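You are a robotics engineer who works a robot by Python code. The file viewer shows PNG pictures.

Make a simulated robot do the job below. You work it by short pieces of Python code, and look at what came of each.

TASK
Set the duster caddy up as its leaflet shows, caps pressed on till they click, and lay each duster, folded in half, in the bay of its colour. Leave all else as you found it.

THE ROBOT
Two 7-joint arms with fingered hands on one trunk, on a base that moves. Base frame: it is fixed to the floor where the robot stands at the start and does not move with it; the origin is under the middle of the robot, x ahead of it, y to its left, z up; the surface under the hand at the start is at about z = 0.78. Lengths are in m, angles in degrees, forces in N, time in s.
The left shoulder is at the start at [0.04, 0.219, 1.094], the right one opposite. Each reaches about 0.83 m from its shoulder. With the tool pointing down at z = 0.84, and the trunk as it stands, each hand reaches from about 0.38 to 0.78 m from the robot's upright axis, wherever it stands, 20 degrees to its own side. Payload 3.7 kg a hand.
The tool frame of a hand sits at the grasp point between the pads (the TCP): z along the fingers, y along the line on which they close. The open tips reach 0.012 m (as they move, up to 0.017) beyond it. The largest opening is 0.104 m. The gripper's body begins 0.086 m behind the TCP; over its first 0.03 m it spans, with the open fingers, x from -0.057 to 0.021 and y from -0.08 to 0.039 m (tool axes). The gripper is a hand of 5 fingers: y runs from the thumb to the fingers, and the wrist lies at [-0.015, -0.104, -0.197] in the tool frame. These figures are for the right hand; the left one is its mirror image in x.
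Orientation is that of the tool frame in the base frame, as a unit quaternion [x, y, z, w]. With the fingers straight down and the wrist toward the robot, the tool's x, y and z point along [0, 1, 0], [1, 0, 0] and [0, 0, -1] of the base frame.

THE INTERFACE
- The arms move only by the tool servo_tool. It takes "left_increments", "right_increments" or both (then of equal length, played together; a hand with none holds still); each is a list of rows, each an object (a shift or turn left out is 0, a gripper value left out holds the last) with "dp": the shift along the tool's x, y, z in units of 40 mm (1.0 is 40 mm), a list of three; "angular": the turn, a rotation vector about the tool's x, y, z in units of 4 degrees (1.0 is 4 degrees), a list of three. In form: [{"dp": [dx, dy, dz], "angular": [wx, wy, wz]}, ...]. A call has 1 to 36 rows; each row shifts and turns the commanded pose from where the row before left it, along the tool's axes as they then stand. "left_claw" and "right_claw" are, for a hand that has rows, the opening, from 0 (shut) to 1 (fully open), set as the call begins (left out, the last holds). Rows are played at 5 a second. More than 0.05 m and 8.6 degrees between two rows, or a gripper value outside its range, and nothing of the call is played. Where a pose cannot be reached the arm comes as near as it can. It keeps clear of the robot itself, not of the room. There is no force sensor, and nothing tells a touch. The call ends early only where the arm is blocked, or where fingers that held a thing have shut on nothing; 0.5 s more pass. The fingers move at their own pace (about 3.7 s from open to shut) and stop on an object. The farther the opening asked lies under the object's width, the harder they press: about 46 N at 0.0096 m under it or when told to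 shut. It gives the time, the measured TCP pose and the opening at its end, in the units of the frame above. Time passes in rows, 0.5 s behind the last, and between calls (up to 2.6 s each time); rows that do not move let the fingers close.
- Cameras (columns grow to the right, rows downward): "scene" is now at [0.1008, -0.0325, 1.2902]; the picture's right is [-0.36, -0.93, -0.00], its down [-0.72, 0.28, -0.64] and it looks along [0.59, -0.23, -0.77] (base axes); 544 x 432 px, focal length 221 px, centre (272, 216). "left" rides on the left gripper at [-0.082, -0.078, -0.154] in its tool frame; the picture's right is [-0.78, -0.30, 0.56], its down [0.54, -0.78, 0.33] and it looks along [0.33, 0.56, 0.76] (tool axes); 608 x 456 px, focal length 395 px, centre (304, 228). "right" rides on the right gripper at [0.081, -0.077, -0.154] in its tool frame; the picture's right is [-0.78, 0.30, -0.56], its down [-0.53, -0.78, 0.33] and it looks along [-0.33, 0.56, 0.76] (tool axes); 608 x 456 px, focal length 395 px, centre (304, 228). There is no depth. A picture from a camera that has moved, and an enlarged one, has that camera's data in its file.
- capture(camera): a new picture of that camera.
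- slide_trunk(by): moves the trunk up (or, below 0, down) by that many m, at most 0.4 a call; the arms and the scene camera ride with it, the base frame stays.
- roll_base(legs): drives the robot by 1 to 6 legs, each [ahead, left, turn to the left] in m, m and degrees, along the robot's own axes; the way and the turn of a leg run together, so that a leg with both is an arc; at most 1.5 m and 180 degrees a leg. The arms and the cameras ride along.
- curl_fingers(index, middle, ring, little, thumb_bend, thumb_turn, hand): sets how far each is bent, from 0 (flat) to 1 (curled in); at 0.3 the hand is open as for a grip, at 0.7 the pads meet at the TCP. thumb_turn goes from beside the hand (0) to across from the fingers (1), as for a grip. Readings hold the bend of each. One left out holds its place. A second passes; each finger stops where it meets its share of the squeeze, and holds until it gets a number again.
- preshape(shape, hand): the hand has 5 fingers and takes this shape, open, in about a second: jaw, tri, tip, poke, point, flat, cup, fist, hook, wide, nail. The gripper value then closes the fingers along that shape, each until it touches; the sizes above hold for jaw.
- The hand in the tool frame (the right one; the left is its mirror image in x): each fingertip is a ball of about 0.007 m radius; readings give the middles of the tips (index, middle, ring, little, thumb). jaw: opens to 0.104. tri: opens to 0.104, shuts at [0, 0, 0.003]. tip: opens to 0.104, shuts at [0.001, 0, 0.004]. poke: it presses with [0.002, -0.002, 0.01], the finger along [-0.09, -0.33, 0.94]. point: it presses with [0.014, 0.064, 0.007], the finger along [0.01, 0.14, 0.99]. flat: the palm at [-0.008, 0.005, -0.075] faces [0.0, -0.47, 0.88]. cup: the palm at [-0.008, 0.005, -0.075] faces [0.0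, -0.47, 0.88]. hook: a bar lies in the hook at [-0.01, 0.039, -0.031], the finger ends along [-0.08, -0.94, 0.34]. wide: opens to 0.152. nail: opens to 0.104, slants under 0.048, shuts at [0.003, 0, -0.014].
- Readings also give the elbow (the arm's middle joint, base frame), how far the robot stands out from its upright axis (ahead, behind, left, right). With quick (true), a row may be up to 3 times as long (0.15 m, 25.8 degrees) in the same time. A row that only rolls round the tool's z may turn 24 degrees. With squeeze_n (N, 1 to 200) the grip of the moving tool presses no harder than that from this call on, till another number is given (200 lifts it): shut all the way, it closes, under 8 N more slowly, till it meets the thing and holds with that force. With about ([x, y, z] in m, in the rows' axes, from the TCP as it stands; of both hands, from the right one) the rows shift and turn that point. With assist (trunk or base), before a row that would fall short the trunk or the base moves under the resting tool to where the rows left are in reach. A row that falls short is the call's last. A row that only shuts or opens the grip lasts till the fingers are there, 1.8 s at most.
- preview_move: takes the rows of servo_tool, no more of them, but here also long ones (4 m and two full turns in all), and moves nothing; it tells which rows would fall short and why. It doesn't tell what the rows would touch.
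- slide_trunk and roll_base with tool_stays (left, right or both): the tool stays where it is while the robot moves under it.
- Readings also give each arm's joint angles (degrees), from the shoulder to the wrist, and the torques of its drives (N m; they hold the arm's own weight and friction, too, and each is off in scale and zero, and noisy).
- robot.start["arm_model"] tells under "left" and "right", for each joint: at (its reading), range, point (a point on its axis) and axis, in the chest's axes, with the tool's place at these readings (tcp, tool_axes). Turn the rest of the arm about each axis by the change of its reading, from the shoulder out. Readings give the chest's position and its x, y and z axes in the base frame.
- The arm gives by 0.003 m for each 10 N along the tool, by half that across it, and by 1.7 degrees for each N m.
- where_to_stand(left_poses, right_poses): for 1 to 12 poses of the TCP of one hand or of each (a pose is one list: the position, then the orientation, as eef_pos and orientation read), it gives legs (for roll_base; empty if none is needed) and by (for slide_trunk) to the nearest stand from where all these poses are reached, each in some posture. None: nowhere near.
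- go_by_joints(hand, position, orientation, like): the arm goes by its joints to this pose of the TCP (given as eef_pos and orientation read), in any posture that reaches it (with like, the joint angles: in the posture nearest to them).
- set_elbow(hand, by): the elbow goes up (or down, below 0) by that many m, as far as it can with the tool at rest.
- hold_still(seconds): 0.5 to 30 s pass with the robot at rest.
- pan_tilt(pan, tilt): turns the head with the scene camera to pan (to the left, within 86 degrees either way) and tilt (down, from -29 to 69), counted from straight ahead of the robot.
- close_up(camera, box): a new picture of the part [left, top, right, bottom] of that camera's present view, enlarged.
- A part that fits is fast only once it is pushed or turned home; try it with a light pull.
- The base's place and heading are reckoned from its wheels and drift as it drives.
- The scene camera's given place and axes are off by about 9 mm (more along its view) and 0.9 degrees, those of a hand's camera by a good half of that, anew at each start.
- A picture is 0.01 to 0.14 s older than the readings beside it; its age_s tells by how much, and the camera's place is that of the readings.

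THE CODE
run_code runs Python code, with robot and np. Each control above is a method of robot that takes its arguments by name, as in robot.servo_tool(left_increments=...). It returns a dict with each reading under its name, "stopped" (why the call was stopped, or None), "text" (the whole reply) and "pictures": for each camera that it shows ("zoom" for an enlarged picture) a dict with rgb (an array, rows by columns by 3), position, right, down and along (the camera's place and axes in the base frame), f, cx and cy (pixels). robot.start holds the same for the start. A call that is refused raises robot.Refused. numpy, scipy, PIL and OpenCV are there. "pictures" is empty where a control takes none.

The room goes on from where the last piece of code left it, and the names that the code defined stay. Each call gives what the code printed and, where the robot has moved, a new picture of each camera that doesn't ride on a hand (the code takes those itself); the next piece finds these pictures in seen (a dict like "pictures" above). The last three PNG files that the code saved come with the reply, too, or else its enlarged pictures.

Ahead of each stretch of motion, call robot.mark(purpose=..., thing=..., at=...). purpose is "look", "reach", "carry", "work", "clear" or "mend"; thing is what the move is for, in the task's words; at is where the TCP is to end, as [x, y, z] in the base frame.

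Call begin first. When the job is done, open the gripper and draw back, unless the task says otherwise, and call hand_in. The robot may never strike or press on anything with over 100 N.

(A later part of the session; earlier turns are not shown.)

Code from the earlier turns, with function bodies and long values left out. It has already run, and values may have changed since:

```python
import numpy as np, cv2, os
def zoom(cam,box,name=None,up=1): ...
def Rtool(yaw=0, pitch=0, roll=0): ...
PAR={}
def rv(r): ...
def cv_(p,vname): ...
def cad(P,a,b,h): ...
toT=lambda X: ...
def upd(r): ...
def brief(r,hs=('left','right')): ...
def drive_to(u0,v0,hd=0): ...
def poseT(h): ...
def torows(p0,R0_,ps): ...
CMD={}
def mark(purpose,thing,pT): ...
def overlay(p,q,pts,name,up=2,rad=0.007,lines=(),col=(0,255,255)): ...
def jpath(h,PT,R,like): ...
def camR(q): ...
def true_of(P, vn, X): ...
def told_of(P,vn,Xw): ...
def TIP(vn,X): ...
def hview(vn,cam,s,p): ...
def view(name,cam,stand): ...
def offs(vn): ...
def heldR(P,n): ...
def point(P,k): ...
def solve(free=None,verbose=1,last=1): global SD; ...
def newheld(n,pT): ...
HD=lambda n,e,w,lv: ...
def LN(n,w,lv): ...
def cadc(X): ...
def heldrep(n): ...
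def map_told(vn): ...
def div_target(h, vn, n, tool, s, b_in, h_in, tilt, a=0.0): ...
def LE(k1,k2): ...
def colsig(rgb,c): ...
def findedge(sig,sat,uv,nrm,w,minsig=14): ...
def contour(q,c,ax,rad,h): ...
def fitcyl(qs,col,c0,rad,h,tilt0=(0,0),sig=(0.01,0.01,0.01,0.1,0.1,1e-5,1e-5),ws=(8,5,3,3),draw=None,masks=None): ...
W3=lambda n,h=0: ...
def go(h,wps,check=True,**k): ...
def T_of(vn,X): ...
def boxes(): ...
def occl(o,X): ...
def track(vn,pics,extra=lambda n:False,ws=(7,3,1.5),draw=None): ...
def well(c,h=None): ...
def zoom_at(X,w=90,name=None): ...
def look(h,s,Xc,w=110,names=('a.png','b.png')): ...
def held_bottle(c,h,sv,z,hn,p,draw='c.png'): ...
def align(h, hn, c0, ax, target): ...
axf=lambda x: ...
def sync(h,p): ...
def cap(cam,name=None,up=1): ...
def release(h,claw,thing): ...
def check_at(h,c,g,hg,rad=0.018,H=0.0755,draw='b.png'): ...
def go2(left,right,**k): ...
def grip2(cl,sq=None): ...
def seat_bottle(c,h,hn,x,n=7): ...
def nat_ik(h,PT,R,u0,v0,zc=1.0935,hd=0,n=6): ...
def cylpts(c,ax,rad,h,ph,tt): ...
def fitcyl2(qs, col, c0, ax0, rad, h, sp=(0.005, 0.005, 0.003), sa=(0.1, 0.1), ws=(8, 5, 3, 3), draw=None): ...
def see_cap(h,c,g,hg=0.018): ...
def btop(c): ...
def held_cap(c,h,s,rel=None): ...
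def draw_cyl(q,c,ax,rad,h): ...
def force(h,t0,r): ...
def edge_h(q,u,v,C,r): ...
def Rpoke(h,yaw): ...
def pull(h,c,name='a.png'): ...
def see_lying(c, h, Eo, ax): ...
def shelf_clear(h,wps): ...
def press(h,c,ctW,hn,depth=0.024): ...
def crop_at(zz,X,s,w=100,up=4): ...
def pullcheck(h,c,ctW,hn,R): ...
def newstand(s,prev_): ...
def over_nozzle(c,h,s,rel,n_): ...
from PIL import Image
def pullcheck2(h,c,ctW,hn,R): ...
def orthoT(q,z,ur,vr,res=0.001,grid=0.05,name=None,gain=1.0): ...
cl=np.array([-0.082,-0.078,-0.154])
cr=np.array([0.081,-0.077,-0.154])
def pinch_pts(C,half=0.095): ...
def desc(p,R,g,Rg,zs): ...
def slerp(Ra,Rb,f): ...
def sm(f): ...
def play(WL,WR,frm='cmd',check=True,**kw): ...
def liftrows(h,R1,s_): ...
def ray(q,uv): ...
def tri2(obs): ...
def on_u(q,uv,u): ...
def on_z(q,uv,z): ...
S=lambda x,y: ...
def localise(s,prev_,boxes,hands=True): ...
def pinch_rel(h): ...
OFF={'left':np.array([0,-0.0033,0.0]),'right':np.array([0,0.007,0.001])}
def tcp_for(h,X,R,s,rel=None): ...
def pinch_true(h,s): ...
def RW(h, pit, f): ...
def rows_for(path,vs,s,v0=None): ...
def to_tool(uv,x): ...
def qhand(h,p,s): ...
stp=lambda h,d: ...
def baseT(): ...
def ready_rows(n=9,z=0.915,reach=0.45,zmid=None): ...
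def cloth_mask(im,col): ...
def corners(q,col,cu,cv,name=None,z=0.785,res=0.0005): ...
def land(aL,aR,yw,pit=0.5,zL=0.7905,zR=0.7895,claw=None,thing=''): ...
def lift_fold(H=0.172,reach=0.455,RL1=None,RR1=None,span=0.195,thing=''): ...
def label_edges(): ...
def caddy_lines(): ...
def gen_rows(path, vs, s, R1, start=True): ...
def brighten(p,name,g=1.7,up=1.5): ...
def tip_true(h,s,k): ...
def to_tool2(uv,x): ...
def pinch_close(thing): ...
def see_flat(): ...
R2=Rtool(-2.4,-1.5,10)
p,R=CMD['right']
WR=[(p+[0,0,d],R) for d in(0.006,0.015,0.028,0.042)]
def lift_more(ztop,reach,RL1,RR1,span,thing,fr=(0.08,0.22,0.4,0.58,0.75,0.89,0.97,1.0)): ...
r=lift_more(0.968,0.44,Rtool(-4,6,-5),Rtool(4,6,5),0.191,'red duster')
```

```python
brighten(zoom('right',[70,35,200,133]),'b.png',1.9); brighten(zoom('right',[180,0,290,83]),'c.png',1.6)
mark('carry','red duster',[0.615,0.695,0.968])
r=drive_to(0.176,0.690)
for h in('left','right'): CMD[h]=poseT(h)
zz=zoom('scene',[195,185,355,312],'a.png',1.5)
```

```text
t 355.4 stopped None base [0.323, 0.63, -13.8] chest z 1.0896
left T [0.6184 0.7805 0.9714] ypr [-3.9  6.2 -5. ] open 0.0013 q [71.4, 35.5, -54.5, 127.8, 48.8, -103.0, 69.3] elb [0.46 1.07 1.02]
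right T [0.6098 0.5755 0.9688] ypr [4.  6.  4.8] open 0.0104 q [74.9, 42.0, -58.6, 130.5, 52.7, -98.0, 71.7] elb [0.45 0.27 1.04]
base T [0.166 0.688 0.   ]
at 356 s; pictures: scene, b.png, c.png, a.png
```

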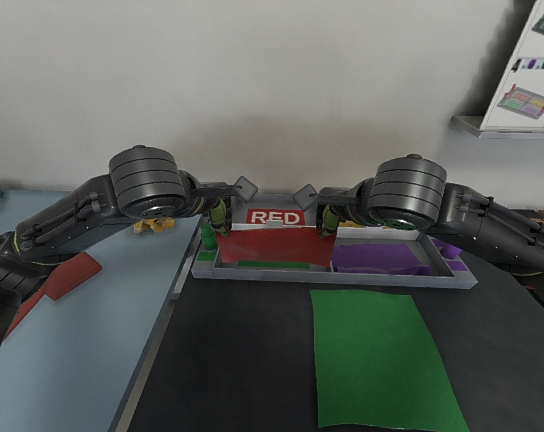

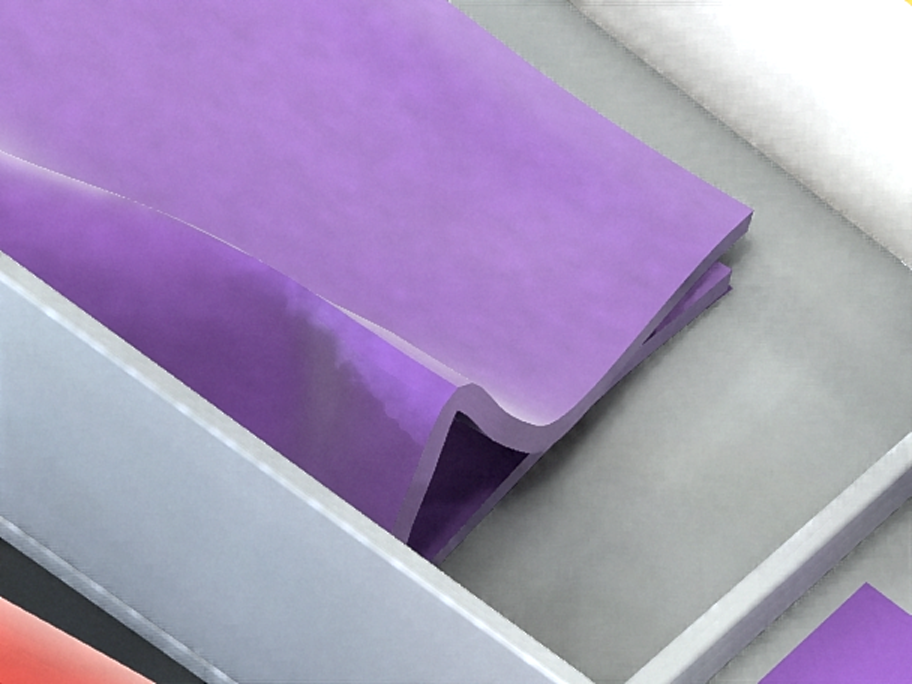

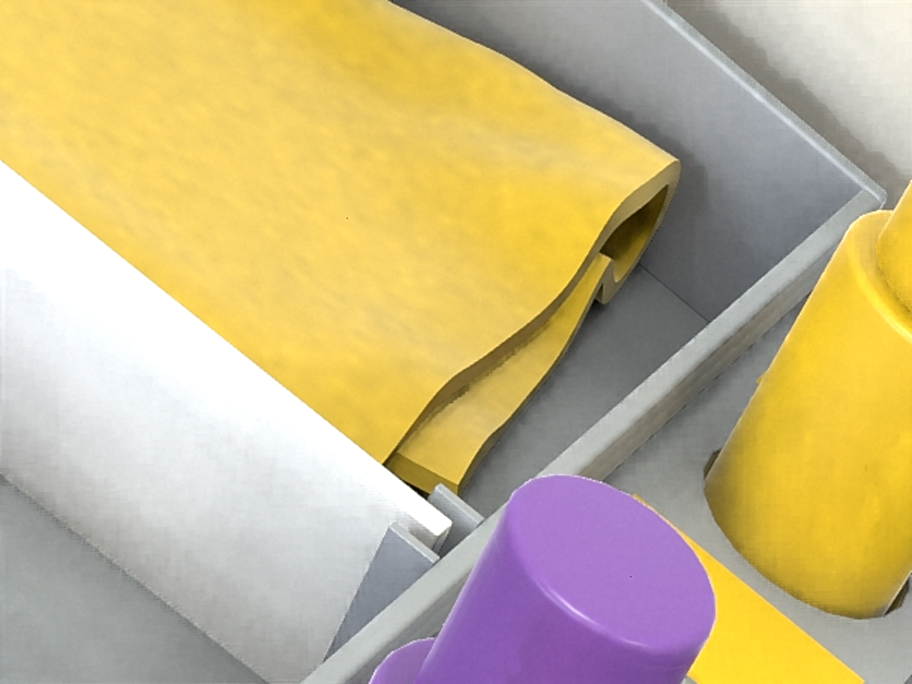

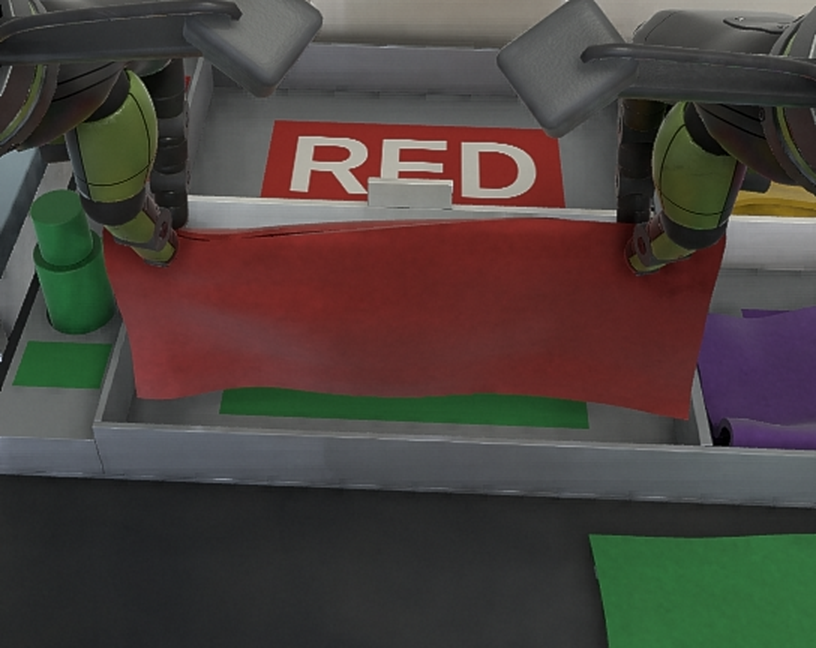

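```python
COVER={'Y','P'}
sv,HN=localise(10,9,[[185,195,325,306],[400,215,500,294]],hands=False)
zz=zoom('scene',[195,185,355,312]); q=cv_(zz,sv); overlay(zz,q,[],'a.png',1.5,lines=caddy_lines())
pl=cap('left'); pr=cap('right'); ql,qr=qhand('left',pl,10),qhand('right',pr,10); overlay(pr,qr,[],'c.png',1.5,lines=caddy_lines()); overlay(pl,ql,[],'b.png',1.5,lines=caddy_lines())
print([pinch_true(h,10).round(4) for h in('left','right')])
for nm,uv in dict(NL=(135,398),NR=(688,418),TL=(103,230),TR=(724,236),BM=(410,396)).items(): print(nm,on_u(q,S(*uv),0.622))
for a in(0.002,0.162):
    for b in(0.003,0.298): print(toT(cad(PAR,a,b,0.003)).round(4))
```

```text
S40n 43 rms 0.74 [(('LN', ('DL', 1, -1, 1, 1, 1), ('DL', 1, -1, 1, 1,  | S40n 13 rms 0.76 []
{'s10_x': 0.0119, 's10_y': 0.0154, 's10_a': 0.0262}
[array([0.618 , 0.8025, 0.9684]), array([0.6244, 0.612 , 0.9674])]
NL [0.622  0.8333 0.8497]
NR [0.622  0.5695 0.85  ]
TL [0.622  0.8302 0.9633]
TR [0.622  0.5768 0.9716]
BM [0.622  0.7015 0.8592]
[0.7885 0.5606 0.785 ]
[0.7888 0.8556 0.785 ]
[0.9485 0.5604 0.785 ]
[0.9488 0.8554 0.785 ]
at 357 s; pictures: a.png, c.png, b.png
```

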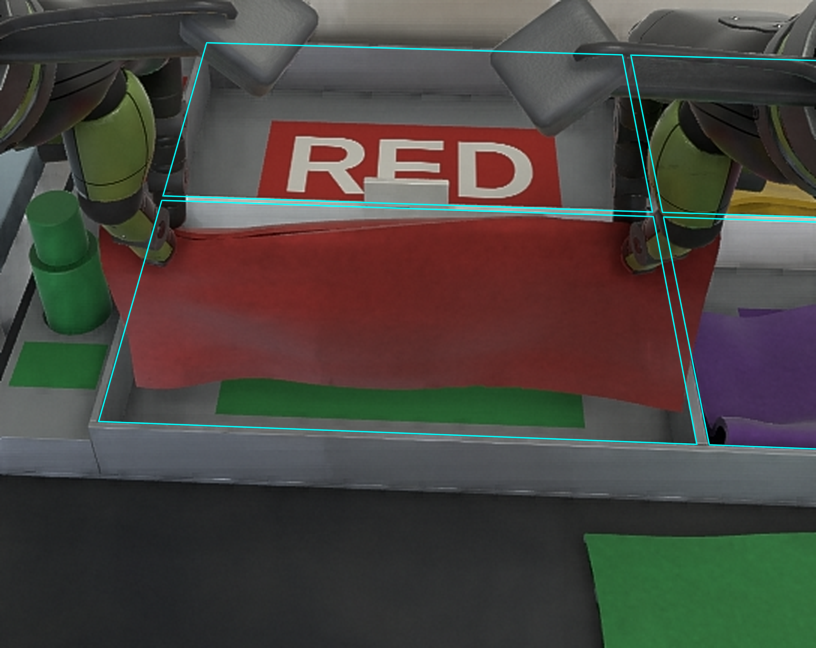

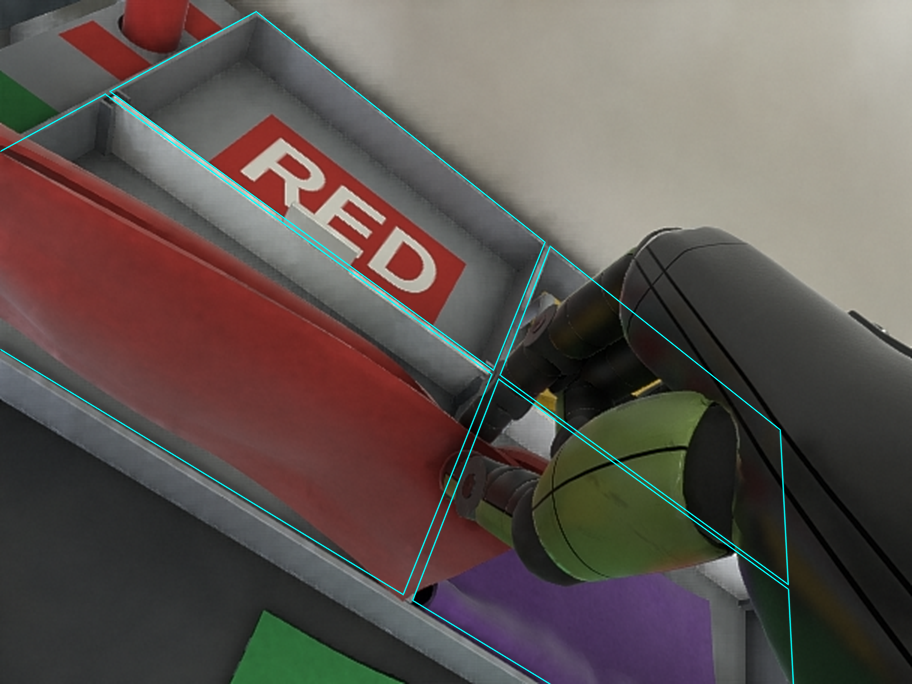

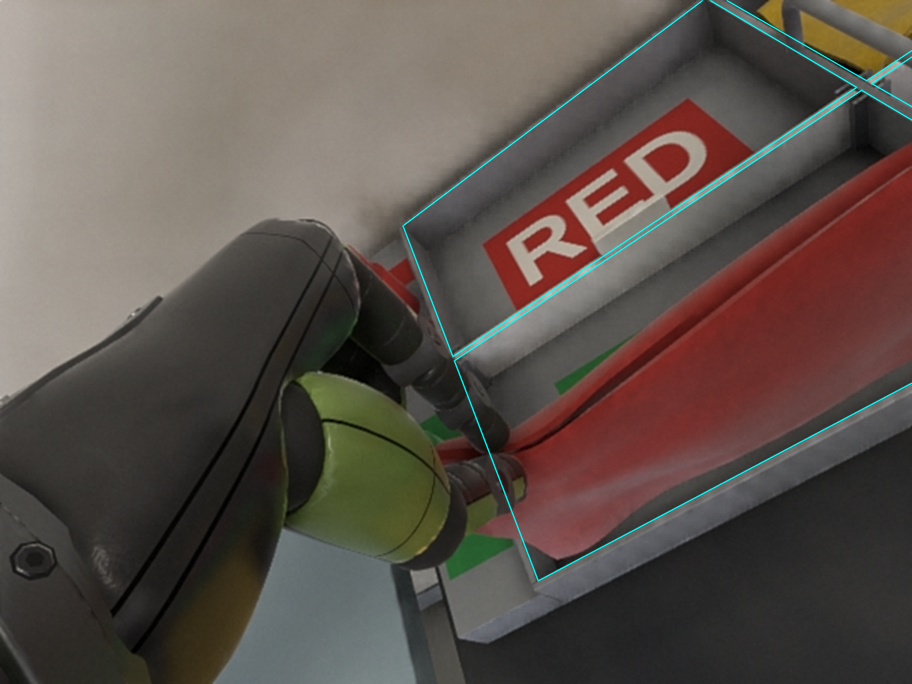

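```python
REL={h:pinch_rel(h) for h in('left','right')}
R1=dict(left=(-6,2),right=(14,0)); vs=dict(left=0.8065,right=0.616)
pathA=[(0.633,0.969,18,0.04),(0.657,0.971,18,0.13),(0.689,0.972,18,0.25),(0.724,0.972,18,0.38),(0.759,0.972,18,0.51),(0.794,0.970,18,0.64),(0.828,0.965,18,0.76),(0.859,0.955,18,0.86),(0.885,0.942,18,0.94),(0.903,0.929,18,0.98),(0.913,0.920,18,1),(0.916,0.915,18,1)]
pathB=[(0.912,0.906,18,1),(0.903,0.896,17.5,1),(0.891,0.885,17,1),(0.878,0.871,16,1),(0.866,0.856,15,1),(0.857,0.839,14,1),(0.850,0.823,13,1),(0.846,0.811,12,1),(0.845,0.805,12,1)]
WL,WR=gen_rows(pathA+pathB,vs,10,R1)
print(robot.preview_move(left_increments=torows(*CMD['left'],WL),right_increments=torows(*CMD['right'],WR))['text'].split('\n')[0])
print([float(np.linalg.norm(l[0]+OFF['left']+l[1]@cl-r_[0]-OFF['right']-r_[1]@cr).round(3)) for l,r_ in zip(WL,WR)])
mark('carry','red duster',(WL[-1][0]+WR[-1][0])/2)
nA=len(pathA); r=play(WL[:nA],WR[:nA])
zz=zoom('scene',[205,160,345,271],'a.png',1.5); pl=cap('left','b.png',1.5); pr=cap('right','c.png',1.5);
```

```text
every row is in reach
[0.071, 0.071, 0.071, 0.07, 0.07, 0.071, 0.071, 0.071, 0.072, 0.072, 0.072, 0.072, 0.072, 0.072, 0.072, 0.071, 0.07, 0.069, 0.068, 0.068, 0.068]
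every row is in reach
t 361.0 stopped None base [0.323, 0.63, -13.8] chest z 1.0904
left T [0.9164 0.771  0.9195] ypr [-7.6 17.8  2. ] open 0.0011 q [76.2, 13.3, -61.9, 56.2, 33.5, -55.6, 35.6] elb [0.51 0.96 1.02]
right T [0.9017 0.5686 0.9147] ypr [12.3 17.8  0.3] open 0.0099 q [75.2, 21.6, -63.7, 63.1, 43.3, -51.6, 30.2] elb [0.5  0.36 1.02]
  left err [ 0.8 -2.9 -0.1] tips [[-0.0033, 0.0033, 0.0029], [-0.0003, -0.0135, 0.0035]]
  right err [-0.2 -1.3 -0.6] tips [[0.0014, 0.0122, 0.0036], [0.0015, -0.0051, 0.0016]]
at 362 s; pictures: scene, a.png, b.png, c.png
```

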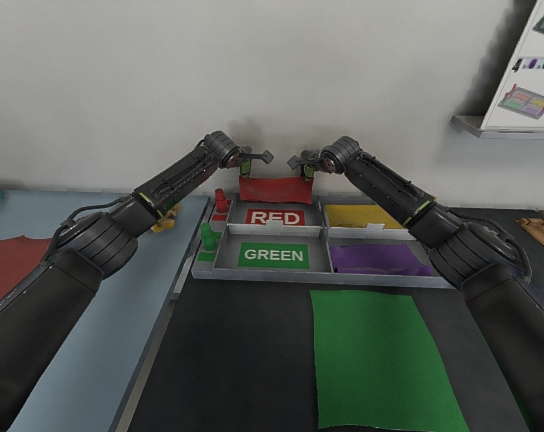

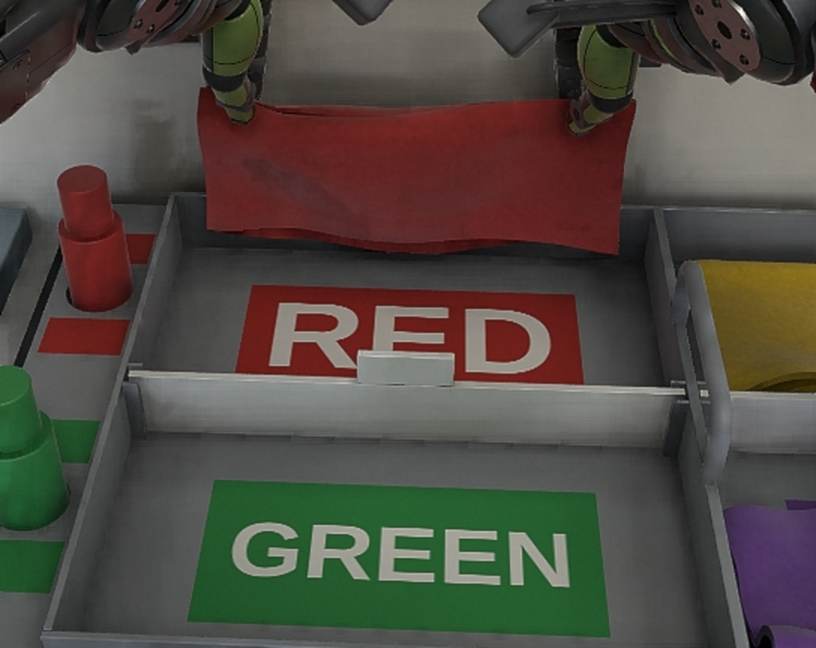

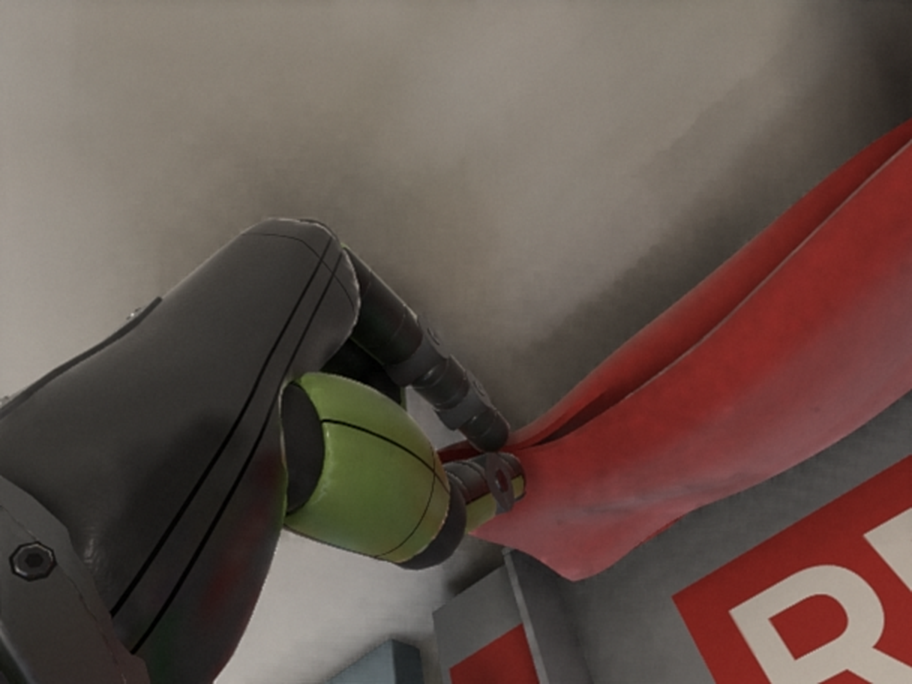

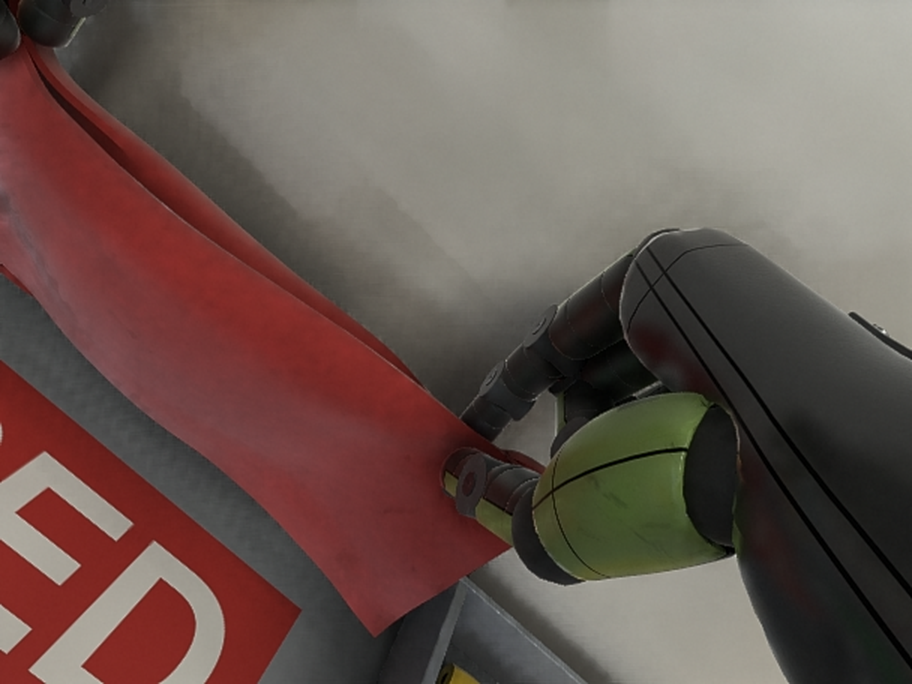

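```python
r=play(WL[nA:],WR[nA:])
print([pinch_true(h,10).round(4) for h in('left','right')])
zz=zoom('scene',[205,160,345,271],'a.png',1.5); pl=cap('left','b.png',1.5); pr=cap('right','c.png',1.5);
```

```text
every row is in reach
t 364.2 stopped None base [0.323, 0.63, -13.8] chest z 1.0887
left T [0.8453 0.7733 0.8096] ypr [-7.4 11.9  2.1] open 0.0011 q [64.1, 20.3, -65.8, 72.5, 27.7, -59.5, 45.9] elb [0.49 1.   0.96]
right T [0.8315 0.571  0.8052] ypr [12.5 11.8  0.3] open 0.0099 q [63.5, 27.6, -67.0, 77.4, 35.7, -53.4, 40.6] elb [0.47 0.33 0.97]
  left err [ 0.2 -2.4  0.5] tips [[-0.0033, 0.0033, 0.0029], [-0.0003, -0.0135, 0.0035]]
  right err [ 0.4 -0.8 -0.5] tips [[0.0014, 0.0122, 0.0036], [0.0011, -0.0065, 0.0006]]
[array([0.8464, 0.8043, 0.8054]), array([0.8449, 0.6152, 0.8047])]
at 364 s; pictures: scene, a.png, b.png, c.png
```

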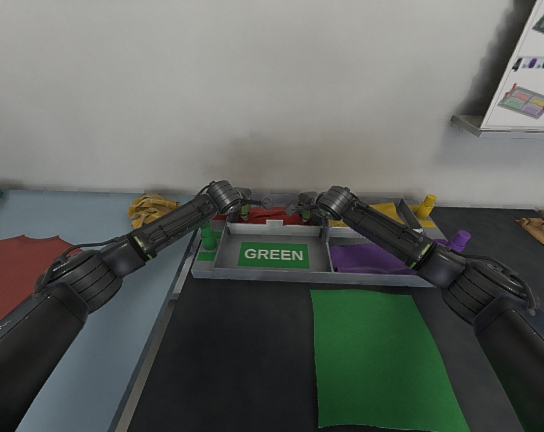

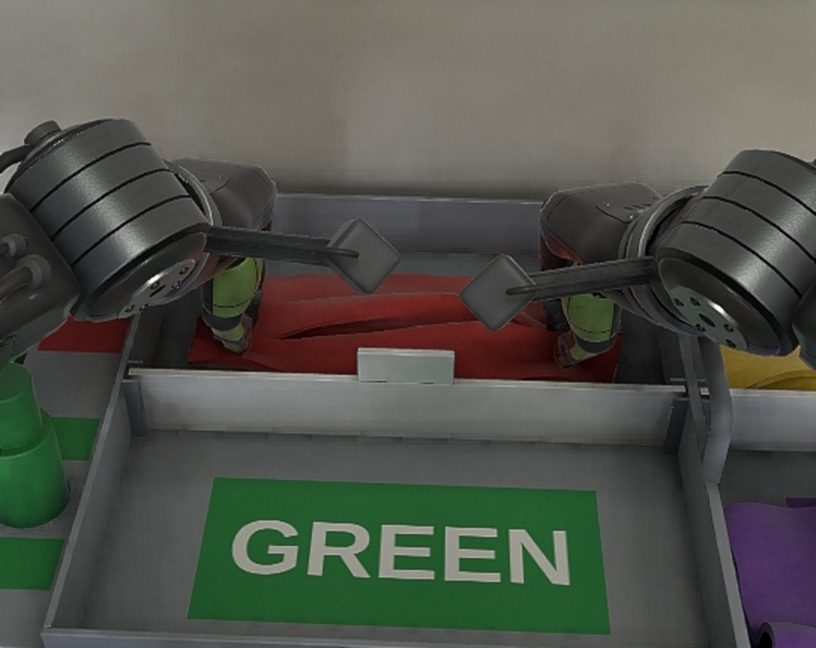

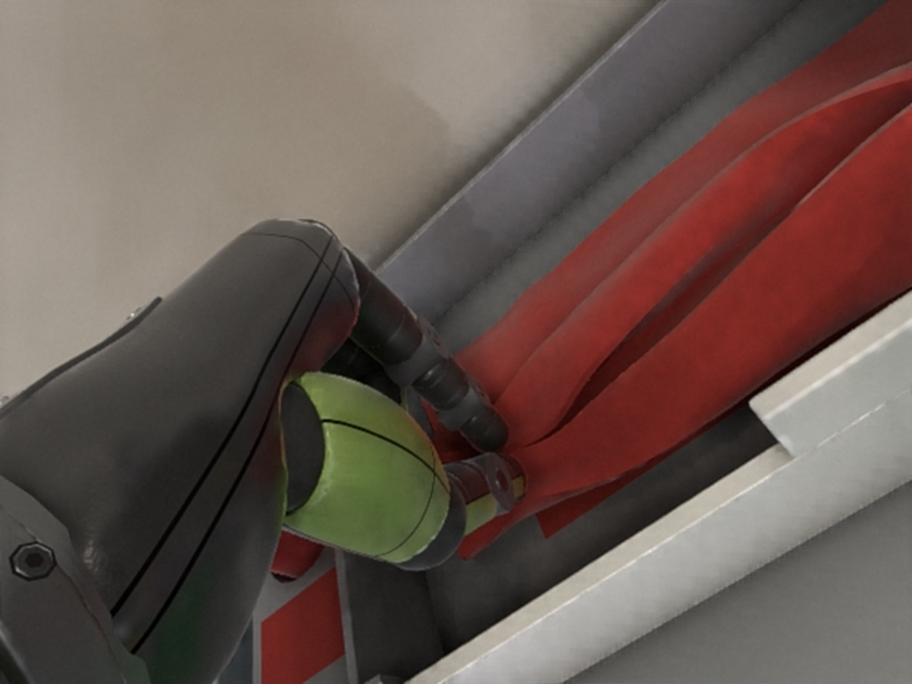

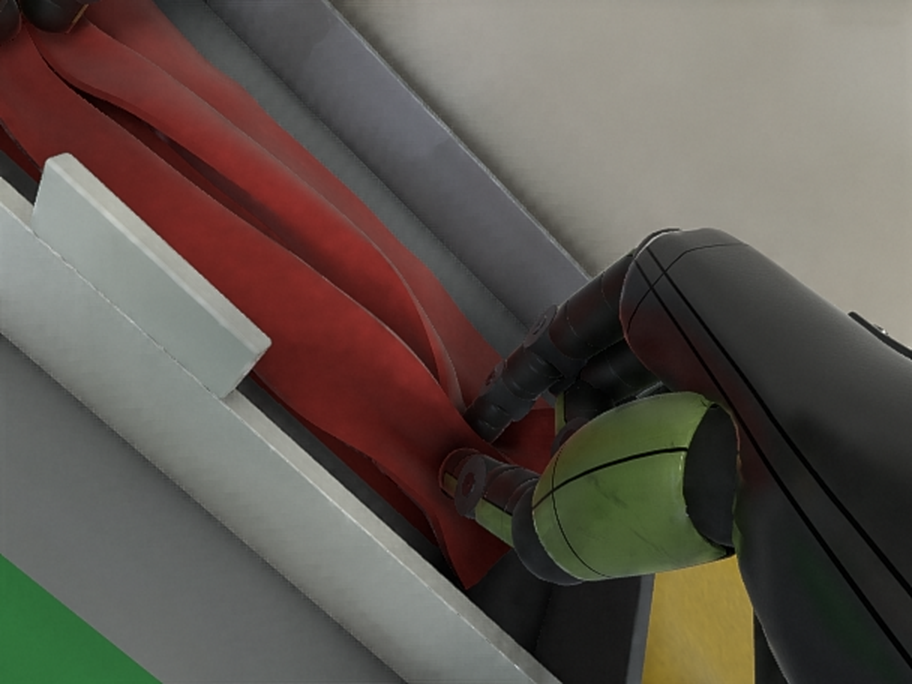

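```python
q=cv_(zz,sv); ql,qr=qhand('left',pl,10),qhand('right',pr,10)
ims=[orthoT(x,0.792,(0.78,0.97),(0.54,0.88),0.0004,gain=1.6) for x in(ql,qr)]
Image.fromarray(np.vstack(ims)).save('a.png')
brighten(zoom('scene',[232,195,322,235]),'b.png',1.7)
brighten(zoom('right',[0,0,200,150]),'c.png',1.8)
```

```text
at 364 s; pictures: a.png, b.png, c.png
```

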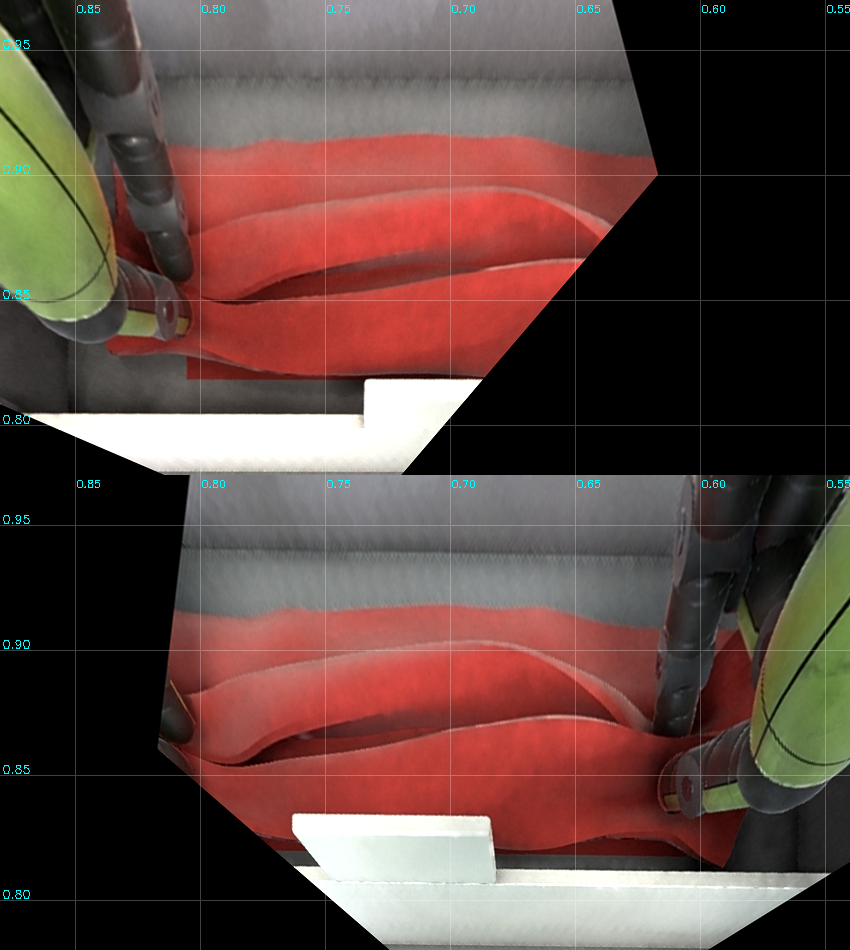

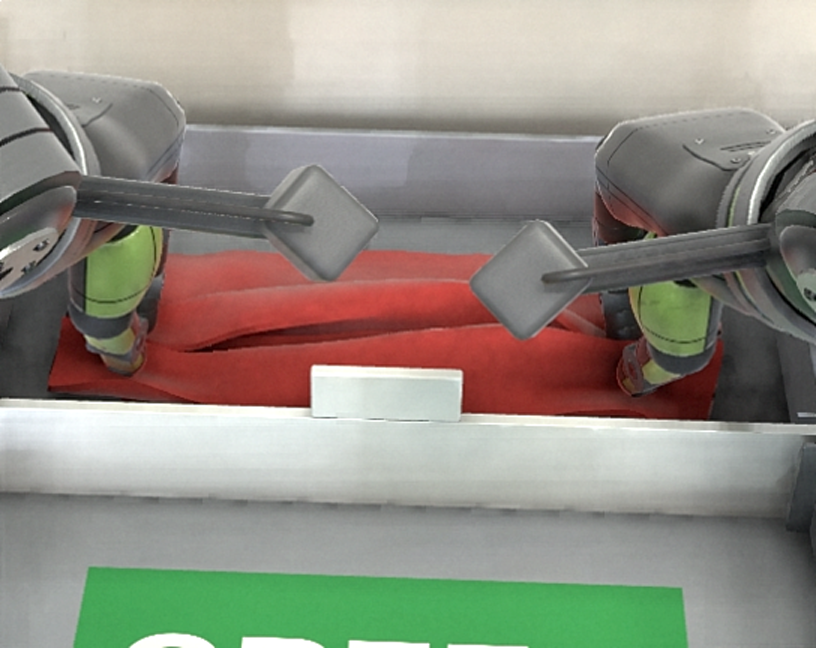

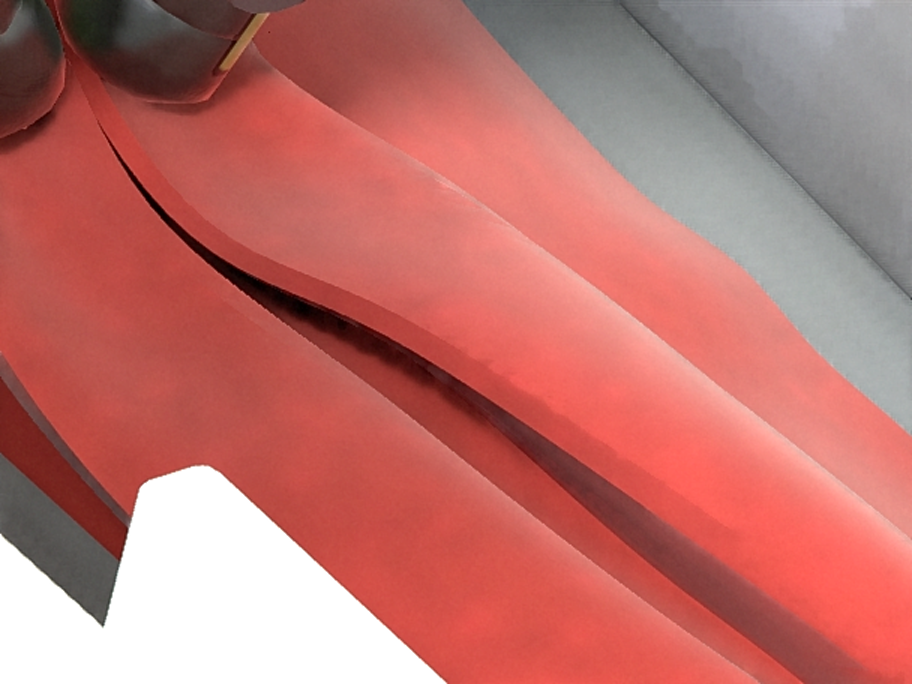

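```python
REL={h:pinch_rel(h) for h in('left','right')}
WL,WR=gen_rows([(0.841,0.809,11,1),(0.836,0.812,10,1),(0.832,0.813,9,1)],vs,10,R1)
mark('work','red duster',(WL[-1][0]+WR[-1][0])/2)
r=play(WL,WR,check=False)
pl=cap('left','a.png',1.2)
mark('clear','red duster',[0.83,0.67,0.92])
r=play([stp('left',[0,0,0.001])]*3,[stp('right',[0.002,0,0.001]),stp('right',[0.004,0,0.001]),stp('right',[0.005,0,0.001])],check=False,left_claw=0.28,right_claw=0.28)
pl=cap('left','b.png',1.5); pr=cap('right','c.png',1.5);
```

```text
t 365.3 stopped None base [0.323, 0.63, -13.8] chest z 1.0887
left T [0.8316 0.7734 0.8171] ypr [-7.4  9.2  2.2] open 0.0011 q [64.8, 21.2, -65.3, 75.4, 30.4, -63.9, 45.1] elb [0.48 1.   0.97]
right T [0.8187 0.5709 0.8124] ypr [12.5  9.3  0.1] open 0.0099 q [64.4, 28.3, -66.8, 79.9, 38.1, -57.6, 40.3] elb [0.47 0.33 0.97]
  left err [ 0.4 -2.4  0.1] tips [[-0.0032, 0.0017, 0.0029], [-0.0009, -0.014, 0.0031]]
  right err [ 0.1 -1.2 -1.2] tips [[0.0014, 0.0122, 0.0036], [0.0011, -0.0065, 0.0006]]
t 366.5 stopped None base [0.323, 0.63, -13.8] chest z 1.0887
left T [0.8315 0.7736 0.8177] ypr [-7.4  9.2  2.2] open 0.0313 q [64.9, 21.1, -65.3, 75.4, 30.5, -64.0, 45.0] elb [0.49 1.   0.97]
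right T [0.8238 0.5707 0.814 ] ypr [12.5  9.2  0.2] open 0.0299 q [64.9, 27.7, -66.7, 78.4, 38.7, -57.2, 39.4] elb [0.47 0.33 0.97]
  left err [ 0.4 -2.2 -0.3] tips [[-0.0003, 0.0223, 0.0041], [0.0002, -0.0233, 0.003]]
  right err [ 0.2 -1.4 -0.6] tips [[-0.0005, 0.0218, 0.0036], [-0.0002, -0.0231, 0.0031]]
at 367 s; pictures: scene, a.png, b.png, c.png
```

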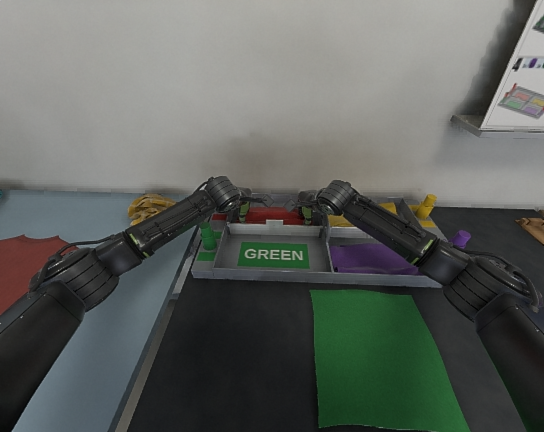

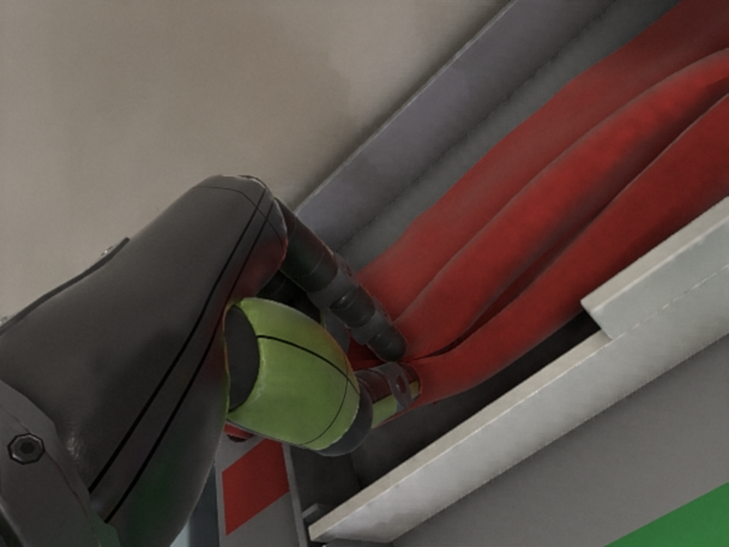

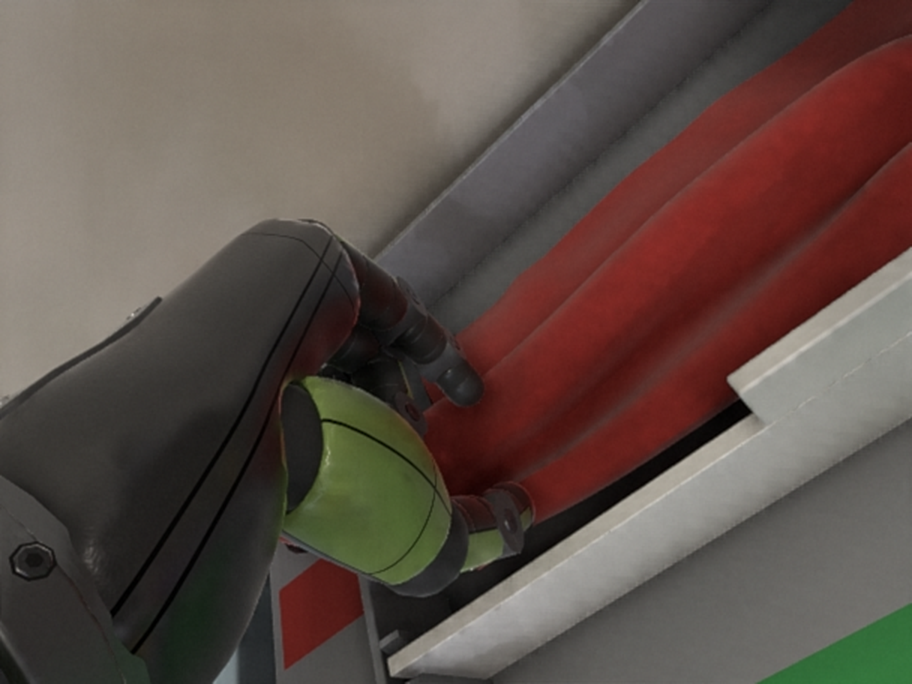

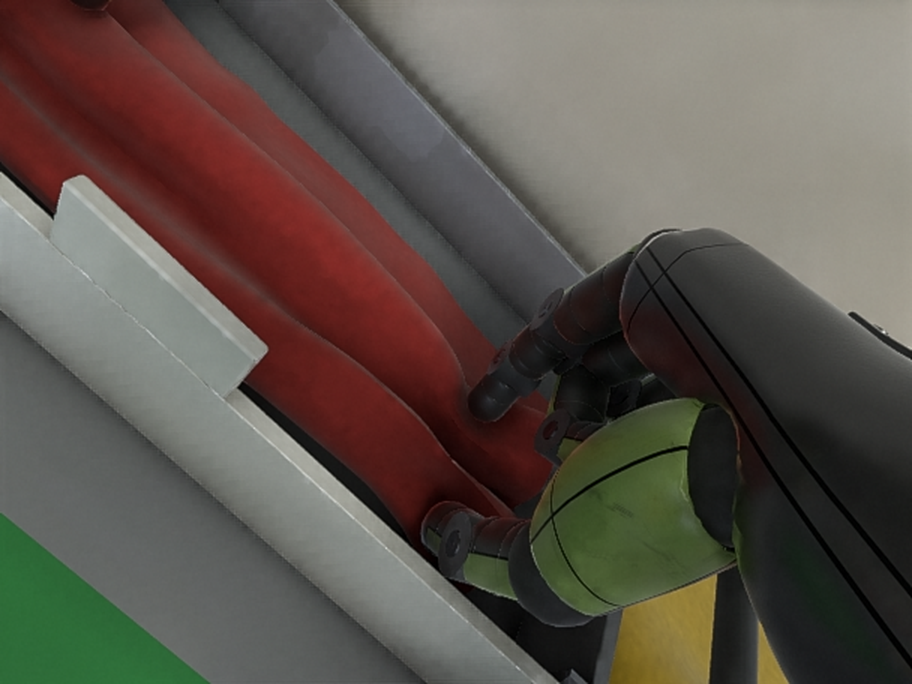

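```python
upd_=[(0,0.008),(0,0.024),(0,0.046),(-0.001,0.070),(-0.003,0.090),(-0.005,0.10)]
WL=[stp('left',[a,0,b]) for a,b in upd_]; WR=[stp('right',[a,0,b]) for a,b in upd_]
WL=[(p,slerp(R,Rtool(-6,4,-4),sm((i-2)/3))) for i,(p,R) in enumerate(WL)]; WR=[(p,slerp(R,Rtool(4,4,4),sm((i-2)/3))) for i,(p,R) in enumerate(WR)]
r=play(WL,WR)
if r['stopped']:
    for h in('left','right'): CMD[h]=poseT(h)
zz=zoom('scene',[215,180,335,250]); brighten(zz,'a.png',1.5); pl=cap('left'); pr=cap('right'); brighten(pl,'b.png',1.5); brighten(pr,'c.png',1.5)
```

```text
every row is in reach
t 368.2 stopped None base [0.323, 0.63, -13.8] chest z 1.0895
left T [0.8262 0.7737 0.9179] ypr [-6.   3.8 -3.9] open 0.0304 q [74.6, 21.3, -59.5, 74.7, 45.5, -74.8, 40.3] elb [0.5  1.   1.02]
right T [0.8186 0.571  0.9142] ypr [4.  4.1 4. ] open 0.0301 q [75.3, 26.1, -63.0, 78.9, 47.2, -73.7, 44.1] elb [0.49 0.34 1.02]
  left err [ 0.  -2.1 -0.1] tips [[-0.0004, 0.0212, 0.0045], [0.0002, -0.0233, 0.003]]
  right err [-0.1 -1.  -0.4] tips [[-0.0005, 0.0218, 0.0036], [-0.0002, -0.0231, 0.0031]]
at 368 s; pictures: scene, a.png, b.png, c.png
```

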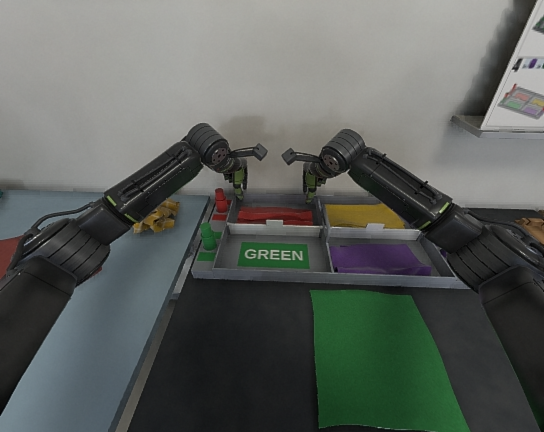

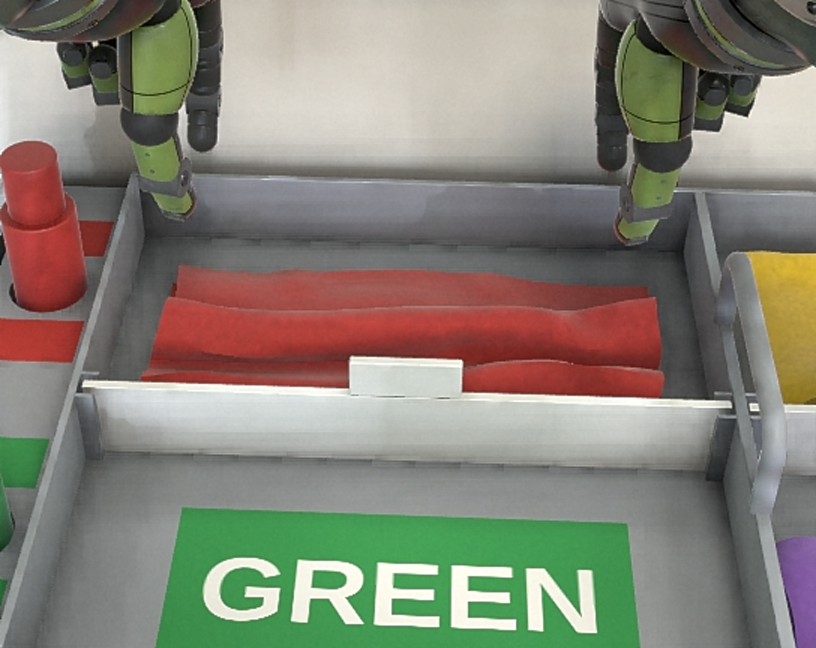

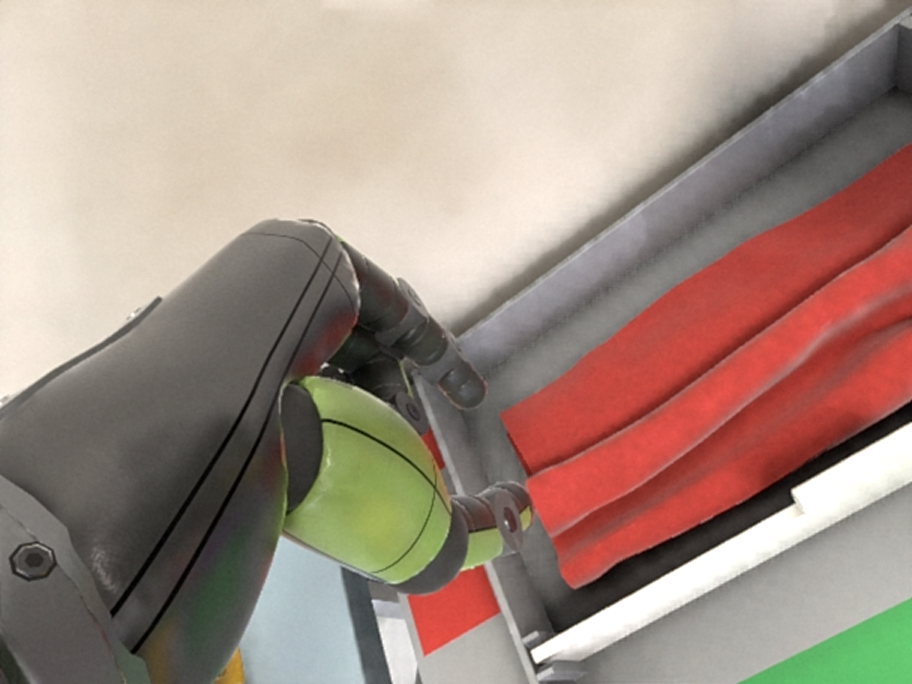

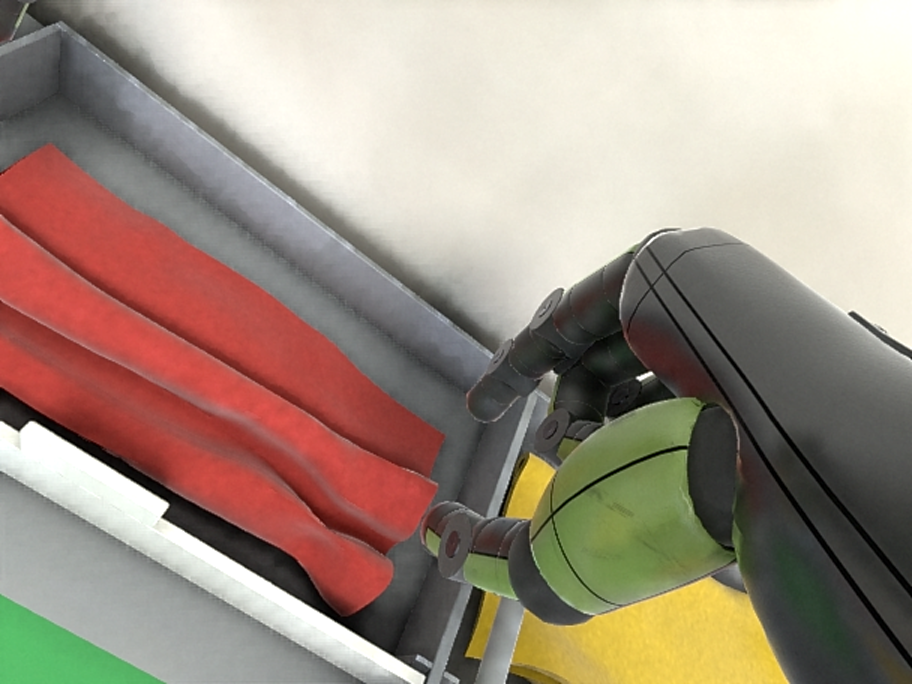

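```python
q=cv_(zz,sv); ql,qr=qhand('left',pl,10),qhand('right',pr,10)
print('far L',tri2([(q,S(179,265)),(ql,S(501,414)),(qr,S(50,144))]))
print('far R',tri2([(q,S(647,288)),(qr,S(445,436))]))
print('hump R end',tri2([(q,S(655,297)),(qr,S(438,487))]))
print('hump L end',tri2([(q,S(165,297)),(ql,S(528,478))]))
print('valley R end',tri2([(q,S(660,368)),(qr,S(385,553))]))
print('tear R end',tri2([(q,S(663,373)),(qr,S(392,570))]))
print('tear L end',tri2([(q,S(142,373)),(ql,S(562,570))]))
ims=[orthoT(x,0.795,(0.78,0.97),(0.54,0.88),0.0004,gain=1.6) for x in(ql,qr)]
Image.fromarray(np.vstack(ims)).save('a.png')
brighten(zoom('right',[190,270,330,420]),'b.png',1.9); brighten(zoom('left',[310,255,450,405]),'c.png',1.8)
```

```text
far L (array([0.9171, 0.832 , 0.7905]), [0.5, 1.8, 1.5])
far R (array([0.9077, 0.5836, 0.7936]), [1.4, 1.4])
hump R end (array([0.861 , 0.588 , 0.8262]), [1.2, 1.2])
hump L end (array([0.8597, 0.8276, 0.8167]), [0.9, 0.9])
valley R end (array([0.8292, 0.589 , 0.8071]), [1.7, 1.7])
tear R end (array([0.822 , 0.5866, 0.8118]), [0.6, 0.6])
tear L end (array([0.817 , 0.8342, 0.8054]), [0.2, 0.2])
at 368 s; pictures: a.png, b.png, c.png
```

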